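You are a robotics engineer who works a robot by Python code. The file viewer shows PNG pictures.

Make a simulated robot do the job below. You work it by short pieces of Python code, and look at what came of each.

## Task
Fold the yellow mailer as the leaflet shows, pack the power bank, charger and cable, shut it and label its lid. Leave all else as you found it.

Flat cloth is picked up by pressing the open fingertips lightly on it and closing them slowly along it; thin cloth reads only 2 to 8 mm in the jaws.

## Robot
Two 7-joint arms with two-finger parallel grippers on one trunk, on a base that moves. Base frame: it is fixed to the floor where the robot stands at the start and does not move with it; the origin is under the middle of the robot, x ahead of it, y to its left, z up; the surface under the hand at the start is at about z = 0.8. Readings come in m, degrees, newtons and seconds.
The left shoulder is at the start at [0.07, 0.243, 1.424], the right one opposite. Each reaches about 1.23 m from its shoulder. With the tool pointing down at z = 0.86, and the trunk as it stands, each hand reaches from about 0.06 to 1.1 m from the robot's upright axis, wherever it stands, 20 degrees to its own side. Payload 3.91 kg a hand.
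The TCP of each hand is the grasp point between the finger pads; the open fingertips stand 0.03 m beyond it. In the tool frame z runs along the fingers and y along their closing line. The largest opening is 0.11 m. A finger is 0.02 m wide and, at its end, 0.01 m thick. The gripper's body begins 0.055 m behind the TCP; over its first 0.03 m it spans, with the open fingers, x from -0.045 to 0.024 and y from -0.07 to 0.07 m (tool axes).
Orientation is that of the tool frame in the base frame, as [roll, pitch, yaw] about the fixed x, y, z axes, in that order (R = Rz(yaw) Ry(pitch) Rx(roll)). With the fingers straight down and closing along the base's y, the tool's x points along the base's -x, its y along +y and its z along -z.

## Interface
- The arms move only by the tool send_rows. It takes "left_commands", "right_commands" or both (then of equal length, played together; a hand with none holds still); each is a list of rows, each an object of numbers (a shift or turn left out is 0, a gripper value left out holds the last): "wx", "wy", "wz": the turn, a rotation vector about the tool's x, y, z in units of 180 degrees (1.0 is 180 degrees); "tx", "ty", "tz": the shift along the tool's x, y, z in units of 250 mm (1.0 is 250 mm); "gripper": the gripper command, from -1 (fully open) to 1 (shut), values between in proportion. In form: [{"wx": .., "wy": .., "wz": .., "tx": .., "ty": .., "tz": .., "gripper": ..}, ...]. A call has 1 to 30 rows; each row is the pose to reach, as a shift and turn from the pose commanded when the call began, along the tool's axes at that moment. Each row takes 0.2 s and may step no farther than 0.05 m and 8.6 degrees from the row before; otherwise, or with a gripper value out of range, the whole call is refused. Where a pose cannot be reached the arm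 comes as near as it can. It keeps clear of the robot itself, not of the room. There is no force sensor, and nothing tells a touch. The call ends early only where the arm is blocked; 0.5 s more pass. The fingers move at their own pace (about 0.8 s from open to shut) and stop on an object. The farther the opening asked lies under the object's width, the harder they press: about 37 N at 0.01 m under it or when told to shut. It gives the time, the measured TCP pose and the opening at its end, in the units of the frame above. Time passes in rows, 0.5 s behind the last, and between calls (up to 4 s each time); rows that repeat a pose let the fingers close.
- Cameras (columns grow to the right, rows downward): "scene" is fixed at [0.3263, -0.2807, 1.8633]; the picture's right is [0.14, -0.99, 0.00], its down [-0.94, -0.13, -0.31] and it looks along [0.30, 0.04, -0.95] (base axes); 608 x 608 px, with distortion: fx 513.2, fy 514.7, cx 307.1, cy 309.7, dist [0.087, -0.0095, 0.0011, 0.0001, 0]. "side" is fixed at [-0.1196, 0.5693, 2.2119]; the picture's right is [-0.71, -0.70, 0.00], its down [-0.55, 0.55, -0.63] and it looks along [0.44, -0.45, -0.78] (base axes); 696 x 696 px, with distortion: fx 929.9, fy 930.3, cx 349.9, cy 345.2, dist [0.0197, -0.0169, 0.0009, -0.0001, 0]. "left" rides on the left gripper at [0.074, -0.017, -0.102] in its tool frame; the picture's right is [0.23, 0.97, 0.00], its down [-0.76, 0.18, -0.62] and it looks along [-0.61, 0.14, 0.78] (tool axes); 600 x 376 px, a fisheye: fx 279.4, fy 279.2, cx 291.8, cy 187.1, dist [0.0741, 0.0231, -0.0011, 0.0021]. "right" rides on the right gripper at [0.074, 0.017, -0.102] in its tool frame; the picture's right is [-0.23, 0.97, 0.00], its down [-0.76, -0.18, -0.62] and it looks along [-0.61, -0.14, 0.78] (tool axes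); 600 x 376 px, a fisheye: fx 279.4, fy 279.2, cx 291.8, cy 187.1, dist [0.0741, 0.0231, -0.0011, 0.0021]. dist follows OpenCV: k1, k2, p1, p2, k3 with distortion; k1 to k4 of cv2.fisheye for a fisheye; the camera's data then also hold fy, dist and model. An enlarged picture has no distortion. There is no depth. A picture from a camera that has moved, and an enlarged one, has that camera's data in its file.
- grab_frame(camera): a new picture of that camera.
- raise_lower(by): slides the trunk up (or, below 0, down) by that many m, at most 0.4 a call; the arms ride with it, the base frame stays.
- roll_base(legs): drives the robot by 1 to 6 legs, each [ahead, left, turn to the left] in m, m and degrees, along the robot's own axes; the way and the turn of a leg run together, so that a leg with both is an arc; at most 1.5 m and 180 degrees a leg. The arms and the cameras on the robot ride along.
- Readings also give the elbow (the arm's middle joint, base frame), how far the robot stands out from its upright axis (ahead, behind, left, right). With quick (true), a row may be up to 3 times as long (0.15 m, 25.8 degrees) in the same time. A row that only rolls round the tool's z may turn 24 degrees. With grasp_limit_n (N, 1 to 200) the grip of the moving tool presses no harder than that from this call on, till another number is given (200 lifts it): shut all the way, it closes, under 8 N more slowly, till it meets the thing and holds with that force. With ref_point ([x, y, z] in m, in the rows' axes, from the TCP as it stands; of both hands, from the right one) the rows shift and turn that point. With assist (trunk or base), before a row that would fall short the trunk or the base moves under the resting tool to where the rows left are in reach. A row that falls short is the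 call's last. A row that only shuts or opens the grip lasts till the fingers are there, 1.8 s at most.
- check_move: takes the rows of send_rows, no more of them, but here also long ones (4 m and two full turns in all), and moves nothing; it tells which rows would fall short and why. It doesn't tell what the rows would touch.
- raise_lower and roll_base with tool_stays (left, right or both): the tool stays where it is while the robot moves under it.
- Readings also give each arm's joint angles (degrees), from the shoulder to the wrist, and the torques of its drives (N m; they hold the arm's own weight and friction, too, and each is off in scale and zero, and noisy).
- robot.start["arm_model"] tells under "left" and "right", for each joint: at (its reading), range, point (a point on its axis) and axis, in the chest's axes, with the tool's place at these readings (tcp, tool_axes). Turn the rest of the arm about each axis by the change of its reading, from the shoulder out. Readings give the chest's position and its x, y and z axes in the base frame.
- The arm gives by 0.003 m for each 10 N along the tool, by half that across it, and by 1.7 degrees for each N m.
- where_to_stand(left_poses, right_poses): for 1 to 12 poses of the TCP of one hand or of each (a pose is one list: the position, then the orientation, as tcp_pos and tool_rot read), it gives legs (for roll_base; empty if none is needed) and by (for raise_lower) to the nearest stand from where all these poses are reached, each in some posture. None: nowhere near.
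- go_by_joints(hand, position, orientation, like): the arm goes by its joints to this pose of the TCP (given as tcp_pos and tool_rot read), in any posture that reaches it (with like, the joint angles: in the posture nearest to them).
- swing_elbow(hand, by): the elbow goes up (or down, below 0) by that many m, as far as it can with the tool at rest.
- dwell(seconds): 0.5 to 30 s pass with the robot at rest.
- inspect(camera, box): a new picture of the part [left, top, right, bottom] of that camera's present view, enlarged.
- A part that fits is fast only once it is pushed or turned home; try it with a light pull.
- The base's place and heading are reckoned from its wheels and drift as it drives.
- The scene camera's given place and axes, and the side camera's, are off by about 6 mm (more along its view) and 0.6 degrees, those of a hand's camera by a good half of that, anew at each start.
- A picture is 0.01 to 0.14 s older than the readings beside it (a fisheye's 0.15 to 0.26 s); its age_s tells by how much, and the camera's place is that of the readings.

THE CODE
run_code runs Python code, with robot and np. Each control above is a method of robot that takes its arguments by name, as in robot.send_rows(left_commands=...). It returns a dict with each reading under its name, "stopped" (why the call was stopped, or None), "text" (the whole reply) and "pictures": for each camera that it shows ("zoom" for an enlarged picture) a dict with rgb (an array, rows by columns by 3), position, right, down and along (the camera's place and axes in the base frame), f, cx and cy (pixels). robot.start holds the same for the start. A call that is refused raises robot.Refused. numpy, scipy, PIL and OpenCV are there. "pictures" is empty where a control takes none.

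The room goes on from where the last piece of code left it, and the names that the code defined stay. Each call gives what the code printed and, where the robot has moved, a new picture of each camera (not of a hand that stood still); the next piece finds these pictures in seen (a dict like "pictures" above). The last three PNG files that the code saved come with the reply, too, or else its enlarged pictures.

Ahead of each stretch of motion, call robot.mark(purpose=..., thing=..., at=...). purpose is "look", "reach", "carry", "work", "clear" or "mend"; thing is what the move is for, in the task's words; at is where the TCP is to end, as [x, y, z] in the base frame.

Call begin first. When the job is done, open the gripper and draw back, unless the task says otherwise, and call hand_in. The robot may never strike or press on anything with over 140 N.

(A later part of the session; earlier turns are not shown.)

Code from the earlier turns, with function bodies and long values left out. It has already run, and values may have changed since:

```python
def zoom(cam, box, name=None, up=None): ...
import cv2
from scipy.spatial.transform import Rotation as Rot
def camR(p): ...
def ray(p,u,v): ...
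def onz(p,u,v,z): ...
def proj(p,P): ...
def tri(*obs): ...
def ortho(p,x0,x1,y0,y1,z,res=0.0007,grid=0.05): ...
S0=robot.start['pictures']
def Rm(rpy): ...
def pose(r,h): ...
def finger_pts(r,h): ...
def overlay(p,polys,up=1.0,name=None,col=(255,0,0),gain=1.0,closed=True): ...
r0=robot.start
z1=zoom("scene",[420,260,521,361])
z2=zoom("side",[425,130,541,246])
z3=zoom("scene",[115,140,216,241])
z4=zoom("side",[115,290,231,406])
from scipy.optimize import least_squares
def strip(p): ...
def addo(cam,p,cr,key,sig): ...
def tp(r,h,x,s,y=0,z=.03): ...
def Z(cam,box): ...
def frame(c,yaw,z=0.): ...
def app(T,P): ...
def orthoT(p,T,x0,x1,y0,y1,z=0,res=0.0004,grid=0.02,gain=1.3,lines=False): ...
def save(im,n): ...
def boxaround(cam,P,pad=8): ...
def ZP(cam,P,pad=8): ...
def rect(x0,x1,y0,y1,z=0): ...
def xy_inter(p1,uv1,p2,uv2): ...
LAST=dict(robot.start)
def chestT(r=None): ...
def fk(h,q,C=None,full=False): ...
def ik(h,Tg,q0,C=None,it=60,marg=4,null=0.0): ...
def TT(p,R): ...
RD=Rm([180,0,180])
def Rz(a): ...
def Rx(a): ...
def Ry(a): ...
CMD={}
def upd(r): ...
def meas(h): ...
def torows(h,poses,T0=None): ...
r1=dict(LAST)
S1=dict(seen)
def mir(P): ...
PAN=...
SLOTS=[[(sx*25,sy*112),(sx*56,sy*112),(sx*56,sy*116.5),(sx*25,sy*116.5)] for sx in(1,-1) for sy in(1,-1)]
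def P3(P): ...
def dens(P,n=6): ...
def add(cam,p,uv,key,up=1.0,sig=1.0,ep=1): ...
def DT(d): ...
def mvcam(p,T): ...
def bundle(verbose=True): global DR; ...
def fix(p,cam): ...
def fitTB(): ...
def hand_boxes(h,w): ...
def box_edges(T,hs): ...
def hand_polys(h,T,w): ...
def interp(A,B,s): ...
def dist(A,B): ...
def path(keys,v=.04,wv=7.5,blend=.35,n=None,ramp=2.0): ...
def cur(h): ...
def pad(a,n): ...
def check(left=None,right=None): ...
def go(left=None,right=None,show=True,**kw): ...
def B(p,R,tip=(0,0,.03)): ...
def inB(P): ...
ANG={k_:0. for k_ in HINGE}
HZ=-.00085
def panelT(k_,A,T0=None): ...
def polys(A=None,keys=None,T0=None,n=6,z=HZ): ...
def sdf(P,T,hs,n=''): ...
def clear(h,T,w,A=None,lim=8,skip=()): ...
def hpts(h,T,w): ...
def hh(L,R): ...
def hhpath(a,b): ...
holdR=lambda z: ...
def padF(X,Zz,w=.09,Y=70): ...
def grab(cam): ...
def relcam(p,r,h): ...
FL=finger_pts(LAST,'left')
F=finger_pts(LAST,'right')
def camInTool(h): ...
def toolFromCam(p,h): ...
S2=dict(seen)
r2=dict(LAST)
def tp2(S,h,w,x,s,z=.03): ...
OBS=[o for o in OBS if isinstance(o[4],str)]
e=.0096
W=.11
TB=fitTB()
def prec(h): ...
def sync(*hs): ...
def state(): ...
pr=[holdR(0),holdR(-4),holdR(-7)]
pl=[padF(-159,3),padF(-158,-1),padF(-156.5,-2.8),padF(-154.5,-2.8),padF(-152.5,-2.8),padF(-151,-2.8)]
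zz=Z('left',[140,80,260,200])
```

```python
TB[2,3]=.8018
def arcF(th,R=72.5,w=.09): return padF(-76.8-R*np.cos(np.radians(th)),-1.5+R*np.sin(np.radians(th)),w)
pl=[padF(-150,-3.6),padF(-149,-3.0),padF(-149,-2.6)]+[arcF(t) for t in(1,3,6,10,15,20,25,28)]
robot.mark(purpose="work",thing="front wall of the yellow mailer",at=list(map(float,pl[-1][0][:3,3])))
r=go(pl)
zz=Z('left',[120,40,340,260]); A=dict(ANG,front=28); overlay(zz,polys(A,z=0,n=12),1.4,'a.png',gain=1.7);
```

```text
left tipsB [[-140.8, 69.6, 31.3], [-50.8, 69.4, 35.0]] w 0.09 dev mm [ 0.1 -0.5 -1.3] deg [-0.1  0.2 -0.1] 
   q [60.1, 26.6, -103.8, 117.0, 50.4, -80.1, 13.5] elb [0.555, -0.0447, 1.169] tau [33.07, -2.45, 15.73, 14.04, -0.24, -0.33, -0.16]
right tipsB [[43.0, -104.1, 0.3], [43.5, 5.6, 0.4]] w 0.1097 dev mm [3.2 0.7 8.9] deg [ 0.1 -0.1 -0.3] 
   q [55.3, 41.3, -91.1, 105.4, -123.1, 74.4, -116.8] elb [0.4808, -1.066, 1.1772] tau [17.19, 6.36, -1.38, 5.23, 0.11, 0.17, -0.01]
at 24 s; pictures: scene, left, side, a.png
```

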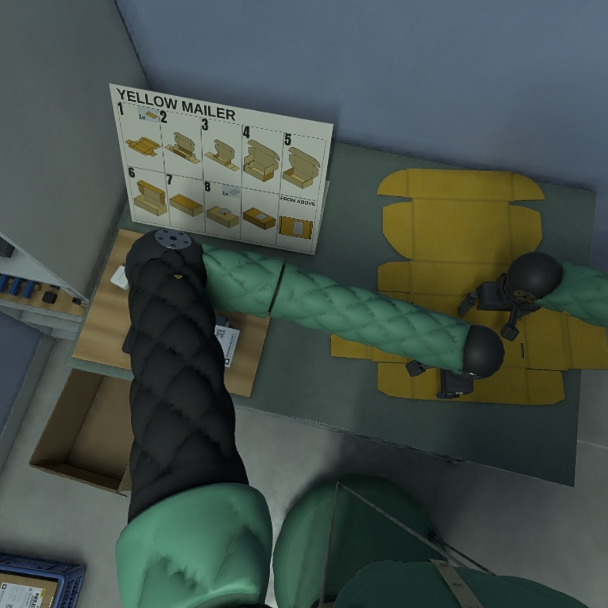

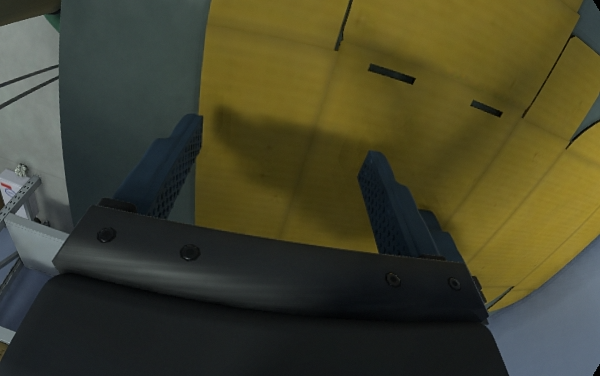

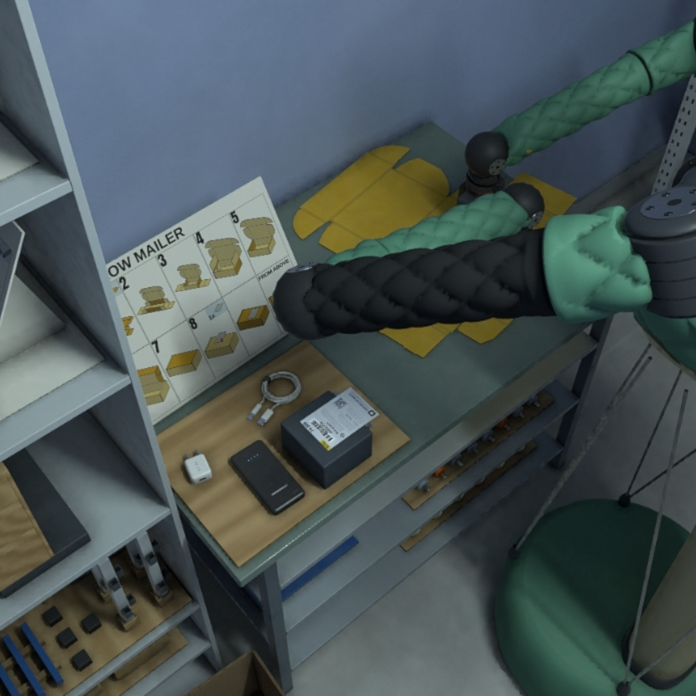

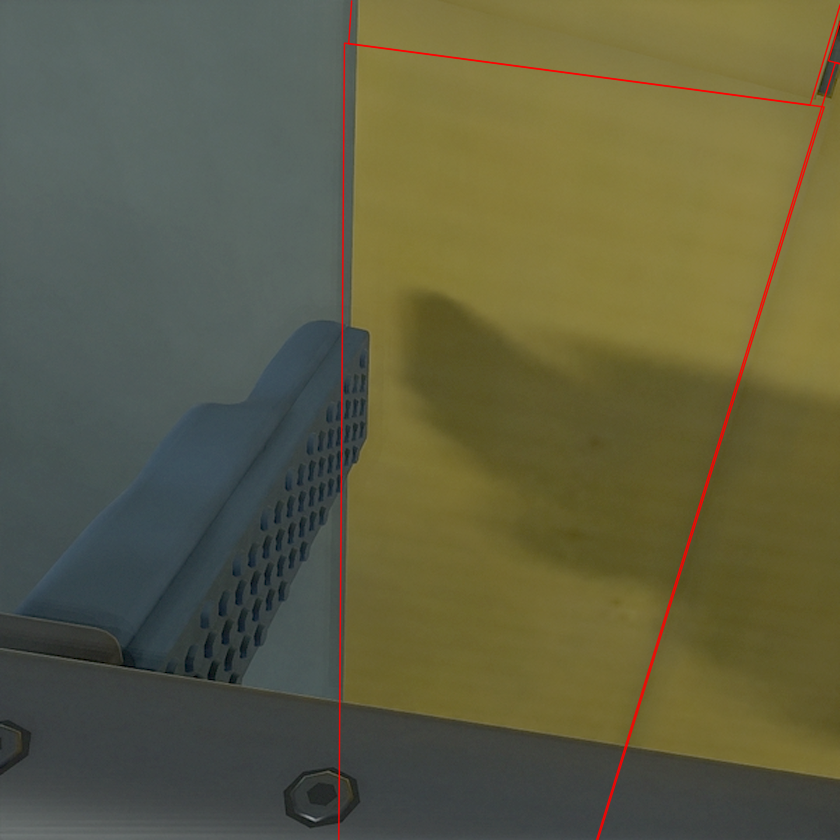

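```python
from scipy import ndimage as ndi
def yellowness(rgb):
    f=rgb.astype(np.float32); return ((f[...,0]+f[...,1])/2-f[...,2])/((f[...,0]+f[...,1])/2+8)
OUT=[]  # outer boundary samples of each panel: (panel, point, outward normal)
for k_,P in PAN.items():
    P=np.array(P,float); area=cv2.contourArea(P.astype(np.float32),True)
    for a,b in zip(P,np.roll(P,-1,0)):
        L=np.linalg.norm(b-a)
        if L<8: continue
        t=(b-a)/L; n=np.array([t[1],-t[0]])*np.sign(area)
        for s in np.linspace(3,L-3,max(2,int(L/7))):
            q=a+t*s
            if all(cv2.pointPolygonTest(np.array(Q,np.float32),tuple(map(float,q+n*d)),False)<0 for Q in PAN.values() for d in(2,6)): OUT.append((k_,q,n))
def isrobot(rgb):
    return None
def edge_obs(p,A,T0,keys=None,rng=6.):
    Y=cv2.GaussianBlur(yellowness(p['rgb']),(0,0),.8); obs=[]; H,Wd=Y.shape; PTs={k_:panelT(k_,A,T0) for k_ in PAN}
    for k_,q,n in OUT:
        if keys and k_ not in keys: continue
        a,b,c=proj(p,app(PTs[k_],P3([q,q+n,q+[-n[1],n[0]]])+[0,0,HZ*.5]))
        t=(c-a)/np.linalg.norm(c-a); m=np.array([t[1],-t[0]]); m*=np.sign(m@(b-a)); px=np.linalg.norm(c-a)
        s=np.linspace(-rng*px,rng*px,49); uv=a+s[:,None]*m
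        if uv.min()<1 or uv[:,0].max()>Wd-2 or uv[:,1].max()>H-2: continue
        y=ndi.map_coordinates(Y,[uv[:,1],uv[:,0]],order=1)
        if y[:3].mean()<.5 or y[-3:].mean()>.15: continue
        mid=(y[:3].mean()+y[-3:].mean())/2; j=np.where((y[:-1]>=mid)&(y[1:]<mid))[0]
        if len(j)!=1: continue
        j=j[0]; f=(y[j]-mid)/(y[j]-y[j+1]); obs.append((k_,q,uv[j]*(1-f)+uv[j+1]*f,m,px))
    return obs
def fitbox(pics,free=(),pose=True,keys=None,rngs=(8,4,3),commit=True,verbose=True):
    global TB
    x=np.array([TB[0,3]*1000,TB[1,3]*1000,np.degrees(np.arctan2(TB[1,0],TB[0,0]))]+[ANG[k_] for k_ in free]); x0=x.copy()
    un=lambda x:(dict(ANG,**dict(zip(free,x[3:]))),frame(x[:2]/1000,x[2],TB[2,3]))
    for rng in rngs:
        O=[edge_obs(p,*un(x),keys,rng) for p in pics]
        def res(x):
            A,T0=un(x); PTs={k_:panelT(k_,A,T0) for k_ in PAN}; out=[]
            for p,ob in zip(pics,O):
                if not ob: continue
                uv=proj(p,np.array([app(PTs[o[0]],[o[1][0]/1000,o[1][1]/1000,HZ*.5]) for o in ob]))
                out+=[(u-o[2])@o[3]/o[4] for u,o in zip(uv,ob)]
            return np.concatenate([out,(x-x0)[:3]*(.01 if pose else 1e3),(x-x0)[3:]*.01])
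        s=least_squares(res,x,loss='cauchy',f_scale=.5); x=s.x
    if verbose: print('fit',np.round(x,2),dict(zip(free,np.round(x[3:],1))),'n',[len(o) for o in O],'med',np.round(np.median(np.abs(s.fun)),2))
    if commit: A,TB=un(x); ANG.update(A)
    return x
def views(P=None,pad=10):
    P=np.concatenate(polys()) if P is None else P
    return ZP('scene',P,pad),ZP('side',P,pad)
vs,vd=views()
fitbox([vs],commit=False); fitbox([vd],commit=False); fitbox([vs,vd],free=('front',))
overlay(vs,polys(),1.5,'a.png'); 
zz=grab('left'); fitbox([zz],commit=False); overlay(zz,polys(n=12),2.5,'b.png',gain=1.5);
```

```text
fit [ 647.71 -587.7     5.45] {} n [256] med 0.17
fit [ 647.44 -587.33    5.5 ] {} n [199] med 0.36
fit [ 647.7  -587.68    5.46   -0.97] {'front': np.float64(-1.0)} n [256, 198] med 0.23
fit [ 646.98 -589.15    5.67] {} n [40] med 0.12
at 24 s; pictures: a.png, b.png
```

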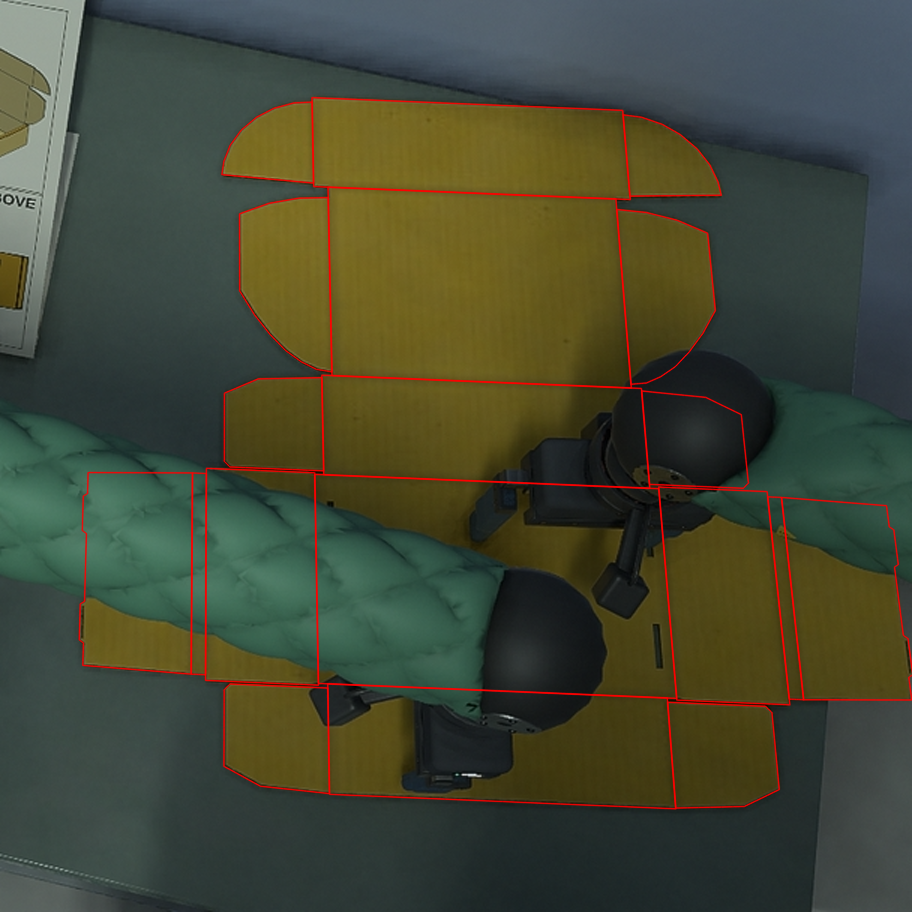

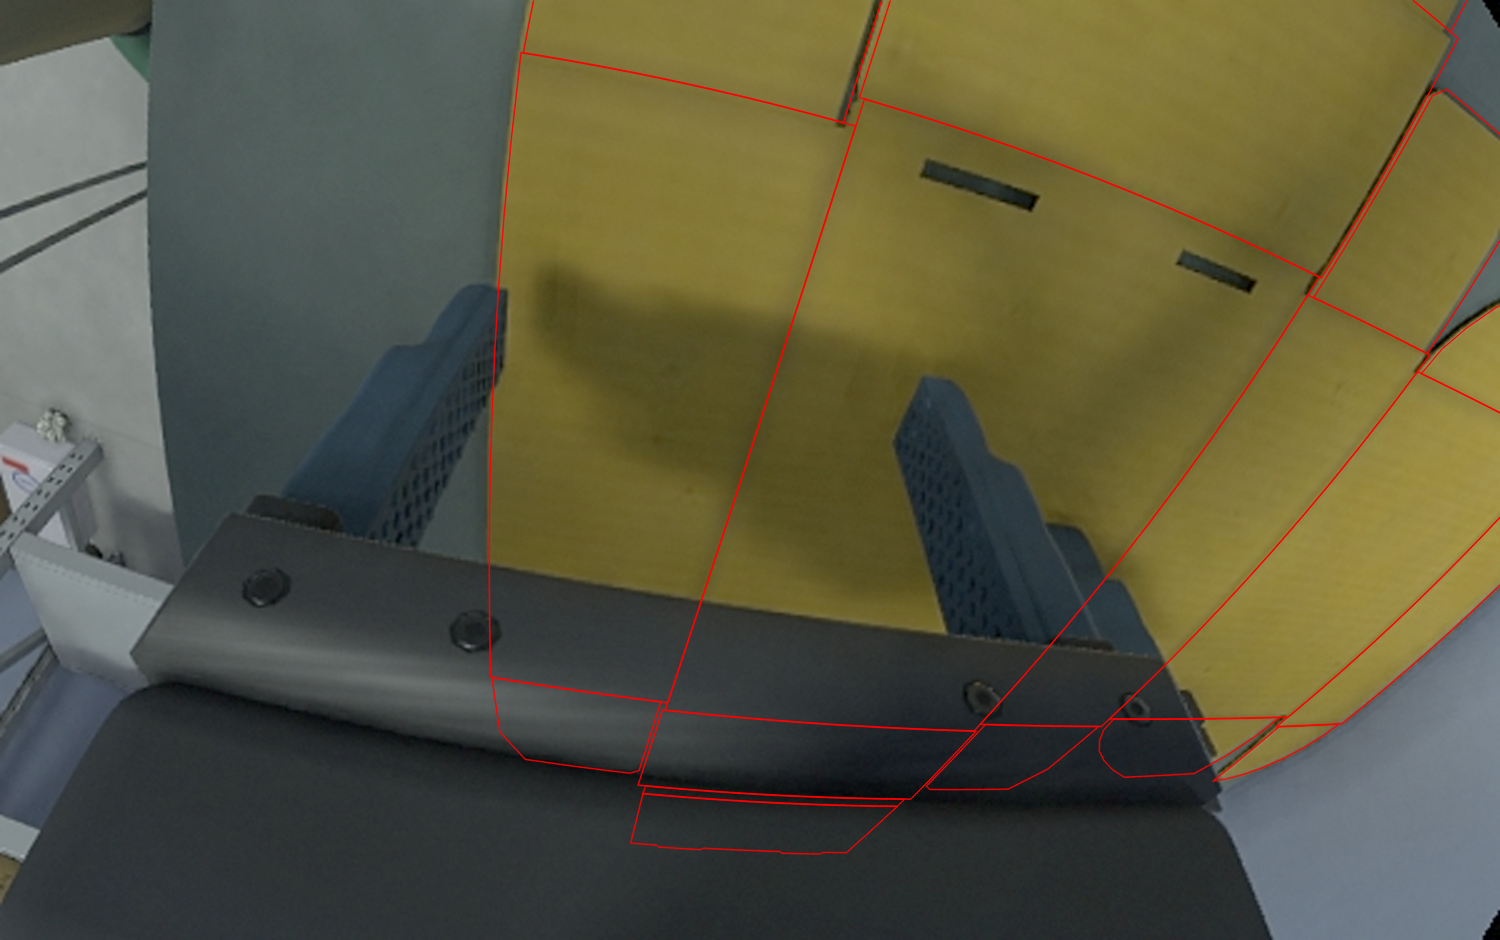

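```python
ANG['front']=0
sc=grab('scene')
zc1=Z('scene',[540,450,608,518]); zc2=Z('scene',[540,160,608,228])
save(np.concatenate([zc1['rgb'],zc2['rgb']],1),'a.png')
E0=onz(sc,574,486,.8); E1=onz(sc,595.5,194,.8); print(E0,E1,np.degrees(np.arctan2(*(E1-E0)[[1,0]])))
ey=np.degrees(np.arctan2(*(E1-E0)[[1,0]])); eu=(E1-E0)/np.linalg.norm(E1-E0); en=np.array([-eu[1],eu[0],0])
cN=E0+eu*.262+en*.148; TBn=frame(cN,ey,TB[2,3]); print(cN)
TBo=TB.copy(); TB=TBn
def holdL(z,X=-5,Y=90,t=50): return (B([X,Y,z],Rx(-t)@RD,(0,.008,.03)),0.)
print(holdL(0)[0][:3,2])
for X in(-10,-5,0):
  for t in(45,50,55):
    print(X,t,clear('left',*holdL(0,X,90,t),dict(ANG,front=118),15,skip=('base',)),clear('left',*holdL(0,X,90,t),dict(ANG,front=90,back=112),15,skip=('base',)))
RH=Rx(90)@RD
print(RH)
def forkF(th,w=.0045,Y=-155,rad=57):
    t=np.radians(th); return (B([-76.8-rad*np.cos(t),Y,-.85+rad*np.sin(t)],Ry(th)@RH),w)
def forkB(th,w=.0045,Y=-155,rad=57):
    t=np.radians(th); return (B([76.8+rad*np.cos(t),Y,-.85+rad*np.sin(t)],Ry(180-th)@RH),w)
for th in(0,45,90,105,120): print(th,clear('right',*forkF(th),dict(ANG,front=th)),clear('right',*forkB(th),dict(ANG,front=90,back=th)))
def sim(h,rows,q=None,every=3):
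    q=np.array(LAST[h+'_joint angles'] if q is None else q,float)
    for i,(T,w) in enumerate(rows):
        q,e=ik(h,T,q,marg=1)
        if i%every==0 or i==len(rows)-1 or e>.002: print(i,np.round(q),round(e,4),fk(h,q,None,True)[1][3])
    return q
rows=path([cur('right'),(B([0,-90,60],RD),.06),(B([-100,-210,60],Rx(50)@RD),.04),forkF(0,.03,-215),forkF(0)])+[forkF(t) for t in range(8,120,8)]+path([forkF(112),forkF(100,.04,-215),forkB(45,.03,-215,90),forkB(0,.03,-215),forkB(0)])+[forkB(t) for t in range(8,120,8)]
q=sim('right',rows,every=5)
TB=TBo
```

```text
[ 0.3644 -0.8029  0.8   ] [ 1.0102 -0.8611  0.8   ] -5.15123394302692
[ 0.6386 -0.679   0.8   ]
[-0.0688 -0.763  -0.6428]
-10 45 [('efL', 'body', np.float64(7.2))] [('ebL', 'back', np.float64(13.7)), ('dustL', 'back', np.float64(-6.9))]
-10 50 [('outL', 'fin+1', np.float64(15.0)), ('efL', 'body', np.float64(7.3))] [('outL', 'fin+1', np.float64(15.0)), ('ebL', 'back', np.float64(13.7)), ('dustL', 'back', np.float64(0.7))]
-10 55 [('outL', 'fin+1', np.float64(12.6)), ('efL', 'body', np.float64(7.3))] [('outL', 'fin+1', np.float64(12.6)), ('ebL', 'back', np.float64(13.7)), ('dustL', 'back', np.float64(9.1))]
-5 45 [('efL', 'body', np.float64(12.2))] [('lid', 'body', np.float64(12.1)), ('ebL', 'back', np.float64(8.7)), ('dustL', 'back', np.float64(-8.4))]
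-5 50 [('outL', 'fin+1', np.float64(15.0)), ('efL', 'body', np.float64(12.3))] [('outL', 'fin+1', np.float64(15.0)), ('ebL', 'back', np.float64(8.7)), ('dustL', 'back', np.float64(-0.9))]
-5 55 [('outL', 'fin+1', np.float64(12.6)), ('efL', 'body', np.float64(12.3))] [('outL', 'fin+1', np.float64(12.6)), ('ebL', 'back', np.float64(8.7)), ('dustL', 'body', np.float64(5.1))]
0 45 [] [('lid', 'body', np.float64(7.7)), ('ebL', 'back', np.float64(3.7)), ('dustL', 'back', np.float64(-9.8))]
0 50 [('outL', 'fin+1', np.float64(15.0))] [('lid', 'body', np.float64(11.7)), ('outL', 'fin+1', np.float64(15.0)), ('ebL', 'back', np.float64(3.7)), ('dustL', 'back', np.float64(-1.0))]
0 55 [('outL', 'fin+1', np.float64(12.6))] [('outL', 'fin+1', np.float64(12.6)), ('ebL', 'back', np.float64(3.7)), ('dustL', 'body', np.float64(0.7))]
[[-1.  0.  0.]
 [ 0.  0.  1.]
 [ 0.  1. -0.]]
0 [('efR', 'tip+1', np.float64(1.4))] [('ebR', 'tip+1', np.float64(1.4))]
45 [('efR', 'fin+1', np.float64(1.4))] [('ebR', 'fin+1', np.float64(1.4))]
90 [('efR', 'fin+1', np.float64(1.4))] [('ebR', 'fin+1', np.float64(1.4))]
105 [('inR', 'back', np.float64(4.3)), ('efR', 'fin+1', np.float64(1.4))] [('inR', 'back', np.float64(4.3)), ('ebR', 'tip-1', np.float64(1.4))]
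120 [('inR', 'back', np.float64(-2.3)), ('efR', 'fin+1', np.float64(1.4))] [('inR', 'back', np.float64(-2.3)), ('ebR', 'fin+1', np.float64(1.4))]
0 [  55.   42.  -91.  104. -122.   73. -118.] 0.0 [ 0.4752 -1.0665  1.1802]
5 [  51.   65.  -87.  118. -115.   61. -119.] 0.0 [ 0.3348 -1.2053  1.2636]
10 [ -18.   63.  -13.  112.  -79.   56. -171.] 0.0001 [ 0.0809 -1.2087  1.173 ]
11 [ -22.   27.   17.  109.  -96.   92. -171.] 0.0496 [-0.0173 -0.9898  0.9722]
12 [ -21.   15.   24.  106.  -96.  104. -171.] 0.0982 [-0.0267 -0.8916  0.9319]
13 [ -28.   29.   12.  103.  -77.   87. -171.] 0.1186 [-0.06   -1.0002  0.9943]
14 [ -12.    9.   31.  100.  -89.  114. -171.] 0.0615 [ 0.0488 -0.8384  0.9008]
15 [ -12.    8.   32.   97.  -83.  114. -171.] 0.0686 [ 0.0469 -0.8294  0.8994]
16 [ -12.    6.   32.   95.  -79.  114. -171.] 0.0729 [ 0.0459 -0.8095  0.8962]
17 [ -12.    4.   31.   96.  -81.  114. -171.] 0.0707 [ 0.0467 -0.7873  0.8933]
18 [ -12.    3.   31.   97.  -82.  114. -171.] 0.0701 [ 0.047  -0.7799  0.8926]
19 [ -12.    4.   30.   95.  -82.  114. -171.] 0.0311 [ 0.0455 -0.7869  0.8935]
20 [ -12.    4.   29.   94.  -82.  114. -169.] 0.0 [ 0.0455 -0.7935  0.8942]
25 [ -11.    7.   28.   96.  -79.  112. -125.] 0.0001 [ 0.0548 -0.8122  0.8953]
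30 [ -9.  10.  25.  94. -78. 108. -84.] 0.0001 [ 0.0803 -0.8392  0.8973]
35 [ -5.  14.  25.  87. -75. 110. -76.] 0.0 [ 0.1165 -0.8829  0.906 ]
40 [ 13.  19.  17.  66. -78. 108. -48.] 0.0 [ 0.2756 -0.9226  0.9413]
45 [ 15.  20.  13.  57. -78. 107. -19.] 0.0 [ 0.2936 -0.9293  0.9499]
50 [ 13.  17.  13.  64. -79. 104. -26.] 0.0 [ 0.2788 -0.8973  0.9331]
55 [ 10.  15.  16.  72. -79. 105. -60.] 0.0 [ 0.2506 -0.8857  0.9216]
60 [  6.  13.  20.  78. -80. 106. -98.] 0.0 [ 0.2151 -0.8692  0.9096]
62 [   4.   12.   21.   80.  -80.  107. -114.] 0.0001 [ 0.2022 -0.862   0.9057]
at 24 s; pictures: a.png
```

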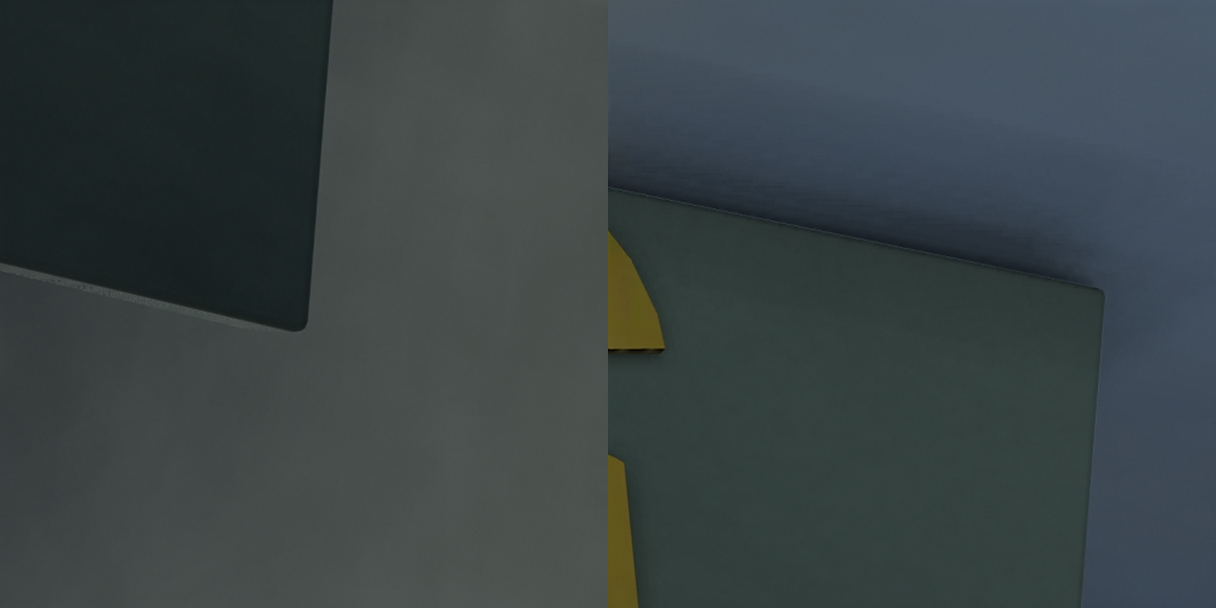

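```python
E0=onz(zc1,307,330,.8); E1=onz(zc2,497,290,.8); print(E0,E1)
ey=np.degrees(np.arctan2(*(E1-E0)[[1,0]])); eu=(E1-E0)/np.linalg.norm(E1-E0); en=np.array([-eu[1],eu[0],0])
cN=E0+eu*.262+en*.147; TBn=frame(cN,ey,TB[2,3]); print(cN,ey)
def holdL(z,X=-7,Y=98,t=52): return (B([X,Y,z],Rx(-t)@RD,(0,.008,.03)),0.)
A0=CMD['right'].copy(); A0[2,3]=TB[2,3]+.03-.0035
A1=TBn@np.linalg.inv(TB)@A0
pr=[(A0,.11),(A0,.11)]+path([(A0,.11),(A1,.11)],v=.018,wv=2)
up=CMD['left'].copy(); up[2,3]+=.02; up[1,3]+=.02
TB=TBn
pl=path([cur('left'),(up,.06),holdL(45,Y=125),holdL(25,Y=108)],n=16)
print(len(pr),hhpath(pl,pr)); check(pl,pr)
robot.mark(purpose="carry",thing="yellow mailer",at=list(map(float,A1[:3,3])))
r=go(pl,pr)
vs,vd=views(); fitbox([vs,vd],rngs=(20,8,4,3)); overlay(vs,polys(),1.5,'a.png'); print(inB([E0,E1]))
```

```text
[ 0.3627 -0.8032  0.8   ] [ 1.0155 -0.8632  0.8   ]
[ 0.6371 -0.6808  0.8   ] -5.257772022444734
10 [48, 58, 65, 74, 85, 102, 115, 126, 125, 120, 113, 106, 101, 97, 88, 82]
check: every row is in reach
left tipsB [[-6.4, 102.7, 30.7], [-6.4, 102.7, 30.7]] w 0.0 dev mm [ 0.8 -0.3 -0.7] deg [-0.2  0.3 -0.4] 
   q [38.6, 35.4, -76.4, 102.9, 83.7, -39.8, 40.0] elb [0.4235, 0.0316, 1.0699] tau [29.94, 6.54, 15.42, 16.87, 0.21, 0.42, -0.2]
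right tipsB [[41.0, -103.7, -0.3], [39.3, 6.0, -0.0]] w 0.1097 dev mm [1.8 2.6 3.3] deg [0.1 0.1 0.4] 
   q [53.2, 51.2, -89.6, 108.8, -122.6, 71.4, -112.7] elb [0.422, -1.1328, 1.2053] tau [18.99, 10.44, 1.96, 6.19, -0.03, 1.21, 0.01]
fit [ 645.27 -691.76    2.27] {} n [26, 16] med 0.42
[[-286.7365 -100.1176   -1.8   ]
 [ 363.1156 -186.0038   -1.8   ]]
at 28 s; pictures: scene, right, left, side, a.png
```

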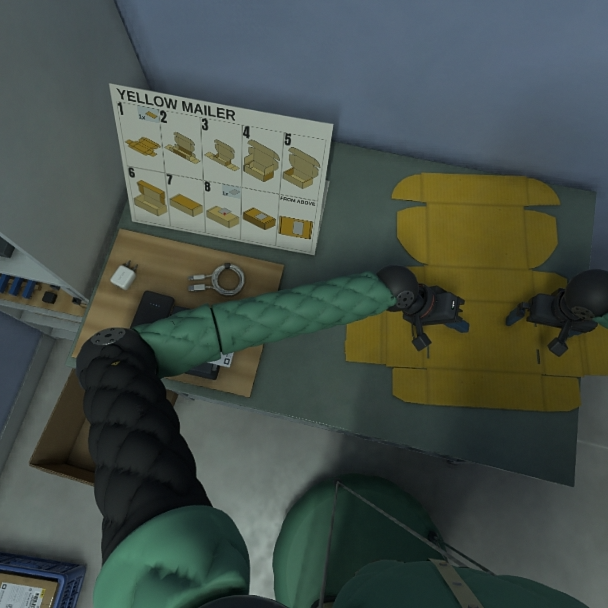

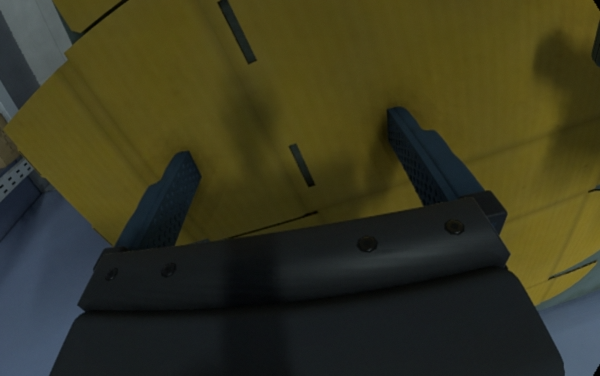

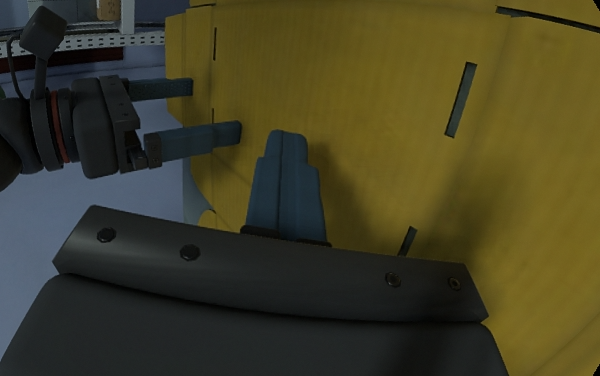

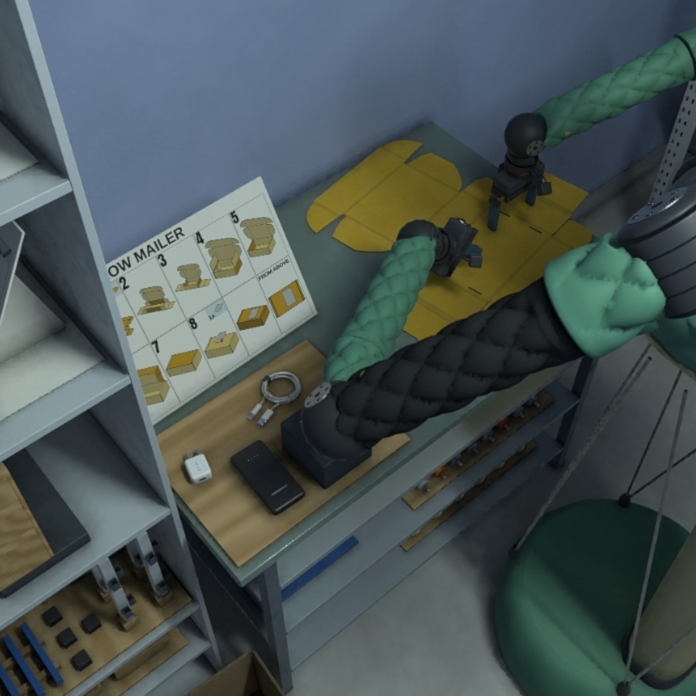

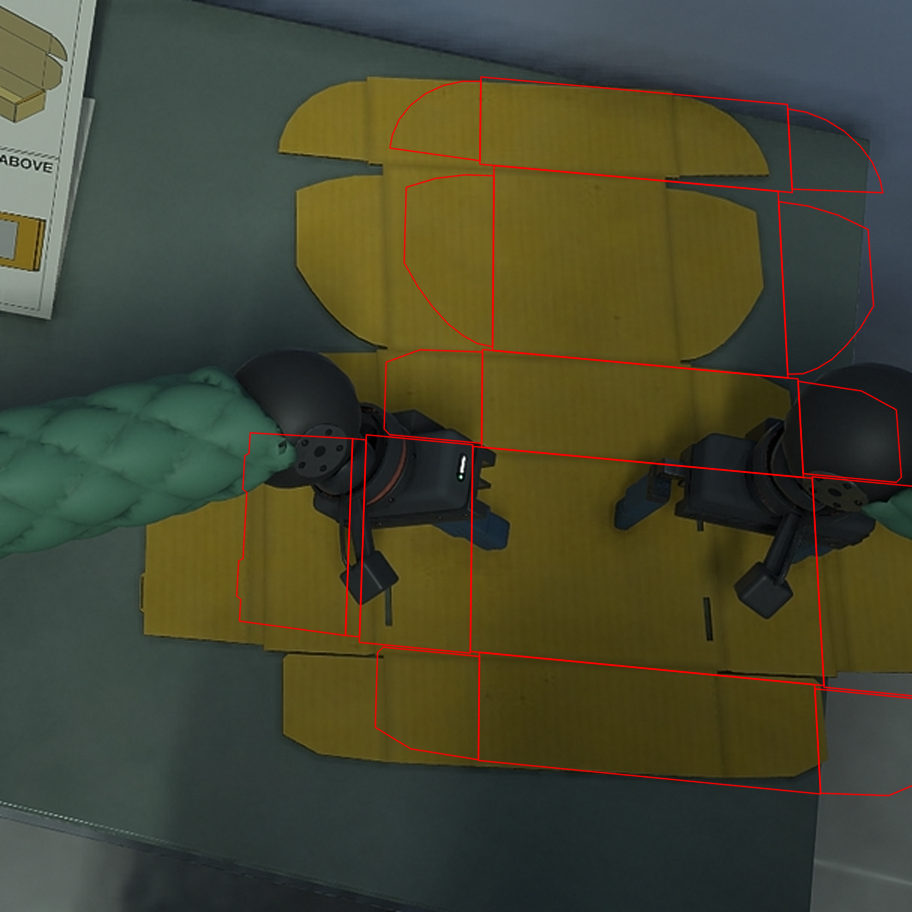

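```python
def initTB(pairs):
    global TB
    A=P3([a for a,b in pairs]); Bp=np.array([b for a,b in pairs])
    s=least_squares(lambda x:(app(frame(x[:2],x[2]),A)-Bp)[:,:2].ravel(),[.64,-.6,0]); TB=frame(s.x[:2],s.x[2],TB[2,3])
initTB([((317.5,192),onz(vs,279/1.5,152/1.5,.802)),((317.5,-192),onz(vs,768/1.5,177/1.5,.802)),((-137,190),onz(vs,283/1.5,735/1.5,.802))])
fitbox([vs,vd]); print(inB([E0,E1]))
def pinchR(w,Y,X=0,Zz=-.85): return (B([X,Y,Zz],RH),w)
T1=B([20,-250,130],Rx(15)@RD); T2=pinchR(.04,-335,Zz=60)[0]
q1,e=ik('right',T1,LAST['right_joint angles']); print(q1,e)
for seed in ([10,55,-50,95,90,-70,-10],[0,45,-30,95,100,-80,-10],[25,60,-70,95,80,-60,0]):
    q2,e=ik('right',T2,seed); print(np.round(q2),e,fk('right',q2,None,True)[1][3])
    print(np.array([np.r_[fk('right',q1+(q2-q1)*s)[:3,3],fk('right',q1+(q2-q1)*s)[:3,2]] for s in np.linspace(0,1,7)]))
```

```text
fit [ 640.05 -620.36    5.17] {} n [260, 156] med 0.2
[[-292.6755 -157.0532   -1.8   ]
 [ 351.9947 -275.7315   -1.8   ]]
[  58.4034   69.1025  -84.1191  110.3927  -96.0247   62.996  -146.5877] 9.127892710266805e-05
[ 14.  51. -32.  67. 146. -95. -25.] 5.348832182369801e-07 [ 0.2455 -1.1398  1.0898]
[[ 0.6832 -0.8753  0.9609 -0.0233  0.2577 -0.9659]
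 [ 0.7664 -0.7982  1.0077  0.2245  0.7901 -0.5703]
 [ 0.8854 -0.8559  1.031   0.7133  0.6491 -0.2643]
 [ 0.9257 -0.9811  0.9473  0.8553  0.1947 -0.4802]
 [ 0.8478 -1.0327  0.8217  0.4614  0.1678 -0.8712]
 [ 0.7378 -0.9901  0.7864  0.004   0.6687 -0.7435]
 [ 0.673  -0.9839  0.8618 -0.0902  0.9959 -0.    ]]
[  10.   44.  -17.   67.  135. -100.  -19.] 1.8073566817563097e-06 [ 0.2288 -1.1013  1.043 ]
[[ 0.6832 -0.8753  0.9609 -0.0233  0.2577 -0.9659]
 [ 0.7814 -0.7871  1.022   0.2551  0.7936 -0.5524]
 [ 0.9081 -0.8415  1.0622  0.7444  0.6363 -0.2025]
 [ 0.9556 -0.969   0.9849  0.8987  0.1617 -0.4076]
 [ 0.8821 -1.0227  0.8499  0.5251  0.1431 -0.839 ]
 [ 0.7641 -0.9827  0.8006  0.0596  0.6681 -0.7417]
 [ 0.673  -0.9839  0.8618 -0.0902  0.9959 -0.    ]]
[ 22.  56. -50.  67. 156. -91. -32.] 6.825566428714734e-07 [ 0.2712 -1.1661  1.136 ]
[[ 0.6832 -0.8753  0.9609 -0.0233  0.2577 -0.9659]
 [ 0.7535 -0.8064  0.9963  0.1968  0.7877 -0.5838]
 [ 0.8657 -0.8672  1.0057  0.6836  0.6573 -0.3173]
 [ 0.8985 -0.9914  0.9163  0.8081  0.216  -0.5481]
 [ 0.8155 -1.0417  0.7991  0.3887  0.1844 -0.9027]
 [ 0.7129 -0.997   0.7765 -0.0586  0.6689 -0.7411]
 [ 0.673  -0.9839  0.8618 -0.0902  0.9959 -0.    ]]
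at 28 s; pictures: none, as the robot has not moved
```

```python
RHb=Ry(180)@RH
def pinchR(w,Y,X=0,Zz=-.85): return (B([X,Y,Zz],RHb),w)
def forkF(th,w=.0045,back=0,rad=42):
    t=np.radians(th); R=Ry(th)@Rz(-30)@RHb
    return (B(np.array([-76.8-rad*np.cos(t),-158,-.85+rad*np.sin(t)])-R[:,2]*back,R),w)
up=CMD['right'].copy(); up[2,3]+=.03
prA=path([cur('right'),(up,.10),(B([20,-230,80],Rx(45)@Rz(-85)@RD),.06),pinchR(.04,-335,Zz=25),pinchR(.04,-310),pinchR(.03,-255)],wv=8.2)
print(len(prA)); 
for i,x in enumerate(prA): print(i,np.round(inB(app(x[0],[0,0,.03]))),clear('right',*x,lim=10))
q=sim('right',prA,every=4)
TBo=TB.copy(); TB=TBn
rows=path([pinchR(.03,-255),pinchR(.03,-255,X=-130),forkF(0,.02,35),forkF(0)])
print([clear('right',*x,lim=5) for x in rows])
rows+=[forkF(t) for t in range(8,121,8)]
print([clear('right',*forkF(t),dict(ANG,front=t)) for t in(0,60,90,120)])
q=sim('right',rows,q,every=4)
TB=TBo
check(right=prA)
```

```text
28
0 [  20. -118.    6.] [('base', 'tip+1', np.float64(6.1)), ('outR', 'tip-1', np.float64(6.1))]
1 [  19. -123.   24.] []
2 [  18. -133.   31.] []
3 [  17. -143.   37.] []
4 [  16. -153.   42.] []
5 [  16. -163.   47.] []
6 [  16. -174.   52.] []
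7 [  16. -184.   57.] []
8 [  16. -194.   62.] []
9 [  17. -204.   66.] []
10 [  16. -215.   68.] []
11 [  15. -225.   69.] []
12 [  14. -235.   69.] []
13 [  13. -244.   68.] []
14 [  11. -253.   65.] []
15 [   9. -261.   62.] []
16 [   7. -269.   58.] []
17 [   6. -277.   54.] []
18 [   4. -285.   50.] []
19 [   3. -293.   46.] []
20 [   2. -301.   42.] []
21 [   1. -309.   37.] []
22 [   0. -317.   33.] []
23 [   0. -324.   27.] []
24 [   0. -326.   16.] []
25 [   0. -294.   -1.] []
26 [   0. -265.   -1.] []
27 [   0. -255.   -1.] []
0 [  53.   51.  -89.  108. -122.   71. -113.] 0.0001 [ 0.4219 -1.131   1.2079]
4 [  51.   57.  -82.  106. -102.   67. -106.] 0.0 [ 0.3827 -1.1671  1.2288]
8 [  47.   63.  -76.  101.  -80.   61. -100.] 0.0 [ 0.3366 -1.1962  1.2417]
12 [ 42.  65. -73.  94. -59.  61. -91.] 0.0 [ 0.3112 -1.2072  1.2428]
16 [ 41.  63. -73.  83. -41.  72. -79.] 0.0 [ 0.3157 -1.1976  1.2235]
20 [ 39.  60. -75.  71. -26.  83. -63.] 0.0 [ 0.325  -1.1801  1.1949]
24 [ 35.  56. -76.  61. -11.  90. -43.] 0.0 [ 0.3257 -1.1612  1.1619]
27 [ 34.  55. -77.  66. -11.  83. -43.] 0.0001 [ 0.3265 -1.1517  1.1476]
[[], [], [], [], [], [], [], [], [('efR', 'fin+1', np.float64(3.4))], [('efR', 'tip+1', np.float64(1.4))]]
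[[('efR', 'tip+1', np.float64(1.4))], [('efR', 'tip+1', np.float64(1.4))], [('efR', 'fin-1', np.float64(1.4))], [('efR', 'tip+1', np.float64(1.4))]]
0 [ 26.  63. -74.  73.  -3.  77. -49.] 0.0 [ 0.2586 -1.1953  1.1785]
4 [ 14.  70. -73.  88.   6.  67. -63.] 0.0 [ 0.1883 -1.2292  1.221 ]
8 [  2.  69. -66. 100.  31.  50. -84.] 0.0 [ 0.1521 -1.2228  1.1993]
12 [  9.  74. -71. 107.  32.  36. -62.] 0.0 [ 0.1683 -1.2408  1.2462]
16 [ 30.  78. -88. 111.  10.  25.  -8.] 0.0001 [ 0.2057 -1.2516  1.2967]
20 [  56.   75. -109.  107.  -17.   33.   50.] 0.0 [ 0.2654 -1.2442  1.3186]
24 [  65.   67. -117.   97.  -18.   51.   82.] 0.0 [ 0.3361 -1.2179  1.3099]
check: every row is in reach
at 28 s; pictures: scene, side
```

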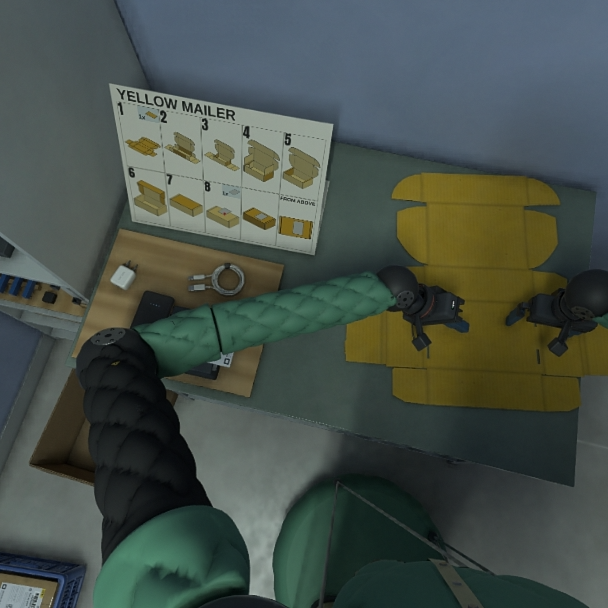

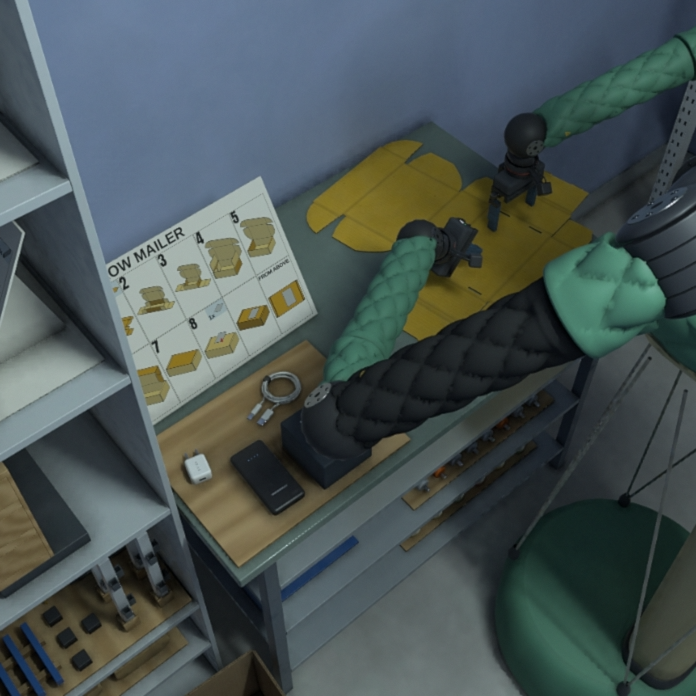

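```python
prA=prA[:25]+[pinchR(.04,-315,Zz=3),pinchR(.04,-292),pinchR(.035,-267),pinchR(.03,-255)]
robot.mark(purpose="reach",thing="yellow mailer",at=list(map(float,prA[-1][0][:3,3])))
r=go(right=prA)
overlay(grab('right'),polys(n=12),2,'a.png',gain=1.5);
```

```text
left tipsB [[3.7, 41.1, 30.1], [3.7, 41.1, 30.1]] w 0.0 dev mm [ 0.4 -1.6 -1.3] deg [-0.1  0.6  0.2] 
   q [38.5, 35.7, -76.4, 103.3, 83.1, -39.6, 40.8] elb [0.4245, 0.0354, 1.07] tau [31.67, 7.19, 13.91, 16.93, 0.12, 0.05, -0.04]
right tipsB [[2.4, -253.2, 15.0], [2.5, -253.2, -15.5]] w 0.0305 dev mm [2.4 1.8 0.6] deg [-0.  -0.1 -0.1] 
   q [34.0, 55.8, -76.8, 69.3, -11.3, 81.2, -43.1] elb [0.3212, -1.1629, 1.153] tau [19.34, 20.68, 2.9, 6.09, 0.87, 1.82, 0.1]
at 34 s; pictures: scene, right, side, a.png
```

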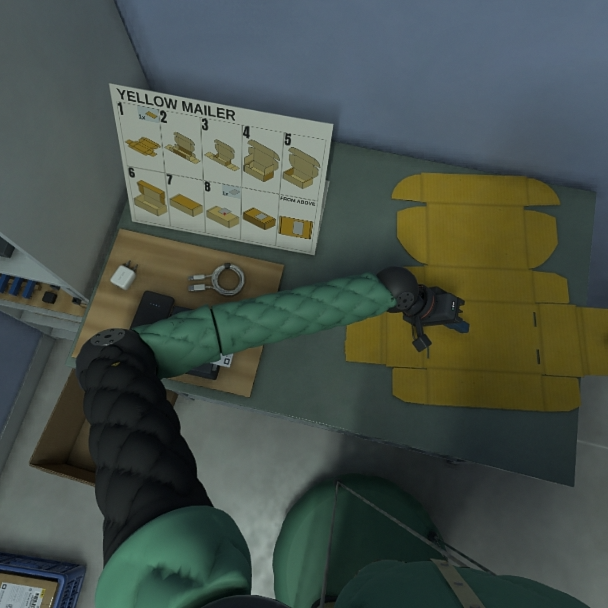

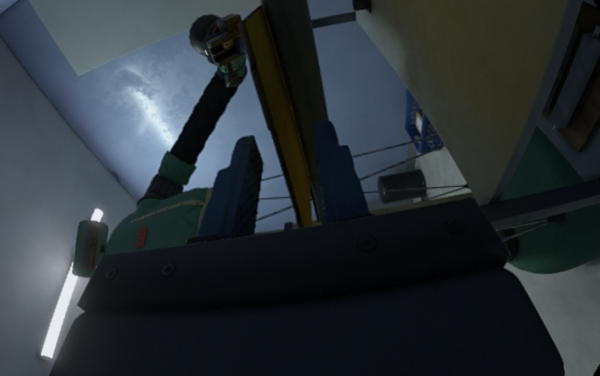

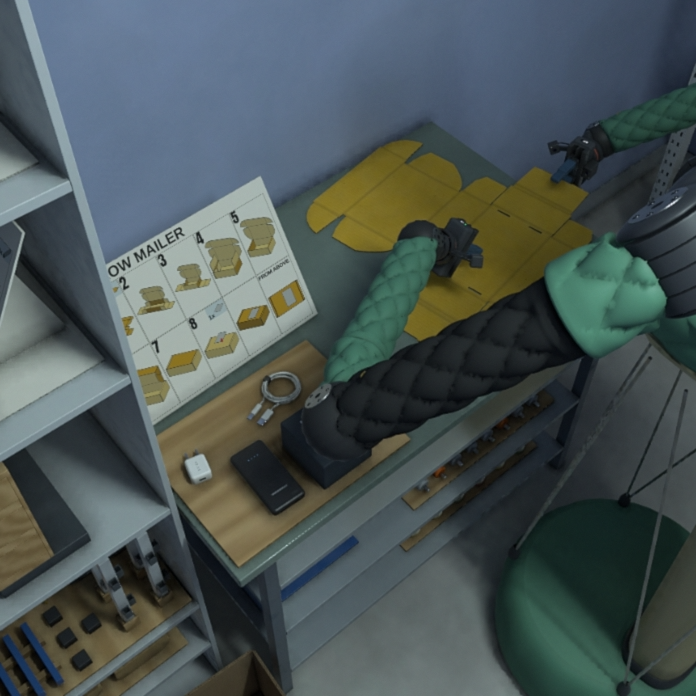

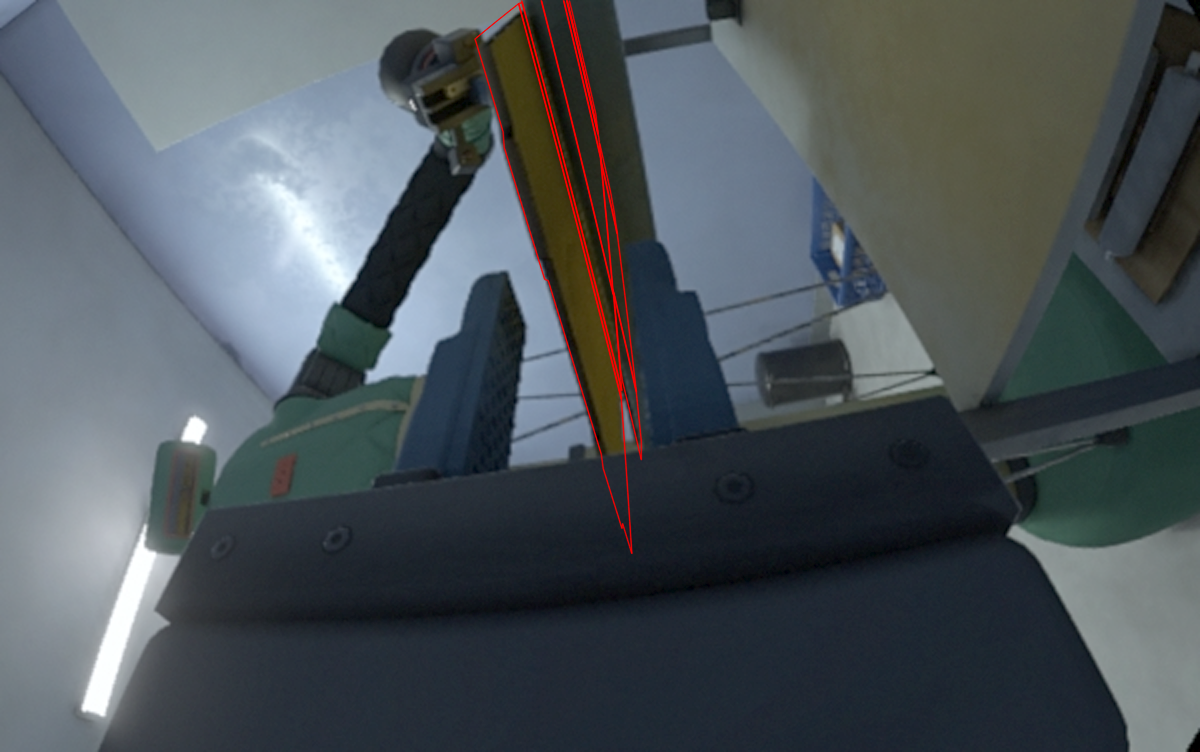

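```python
def est(h): return interp(prec(h),meas(h),.5)
def adj(*hs,g=.5):
    for h in hs: CMD[h]=interp(CMD[h],est(h),g)
def state():
    for h in('left','right'):
        M=est(h); w=LAST[h+'_gripper_width']; d=TB[:3,:3].T@(M[:3,3]-CMD[h][:3,3])
        print(h,'tipsB',np.round(inB(app(M,[[0,-w/2,.03],[0,w/2,.03]])),1).tolist(),'w',w,'dev',np.round(d*1000,1),'deg',np.round(TB[:3,:3].T@np.degrees(Rot.from_matrix(M[:3,:3]@CMD[h][:3,:3].T).as_rotvec()),1),'q',np.round(LAST[h+'_joint angles']).astype(int).tolist(),'elb',np.round(LAST[h+'_elbow'],2))
adj('left','right',g=.7)
A0=CMD['right'].copy(); A1=TBn@np.linalg.inv(TB)@A0
robot.mark(purpose="carry",thing="yellow mailer",at=list(map(float,A1[:3,3])))
r=go(right=[(A0,0.)]+path([(A0,0.),(A1,0.)],v=.02,wv=3),grasp_limit_n=20)
TB=TBn.copy()
vs,vd=views(); fitbox([vs,vd],rngs=(12,6,3)); overlay(vs,polys(),1.5,'a.png'); print(inB([E0,E1]))
```

```text
left tipsB [[3.4, 41.9, 29.9], [3.4, 41.9, 29.9]] w 0.0 dev [ 0.1 -0.2 -0.5] deg [-0.   0.1  0.1] q [38, 36, -76, 103, 83, -40, 41] elb [0.42 0.04 1.07]
right tipsB [[-52.8, -311.3, 1.8], [-52.8, -311.3, -0.8]] w 0.0026 dev [ 0.4 -1.2  0.4] deg [0.1 0.  0.1] q [26, 63, -73, 74, -4, 76, -49] elb [ 0.26 -1.2   1.18]
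fit [ 635.61 -681.35   -5.01] {} n [255, 216] med 0.25
[[-261.2129 -145.1717   -1.8   ]
 [ 394.2839 -148.0352   -1.8   ]]
at 37 s; pictures: scene, right, side, a.png
```

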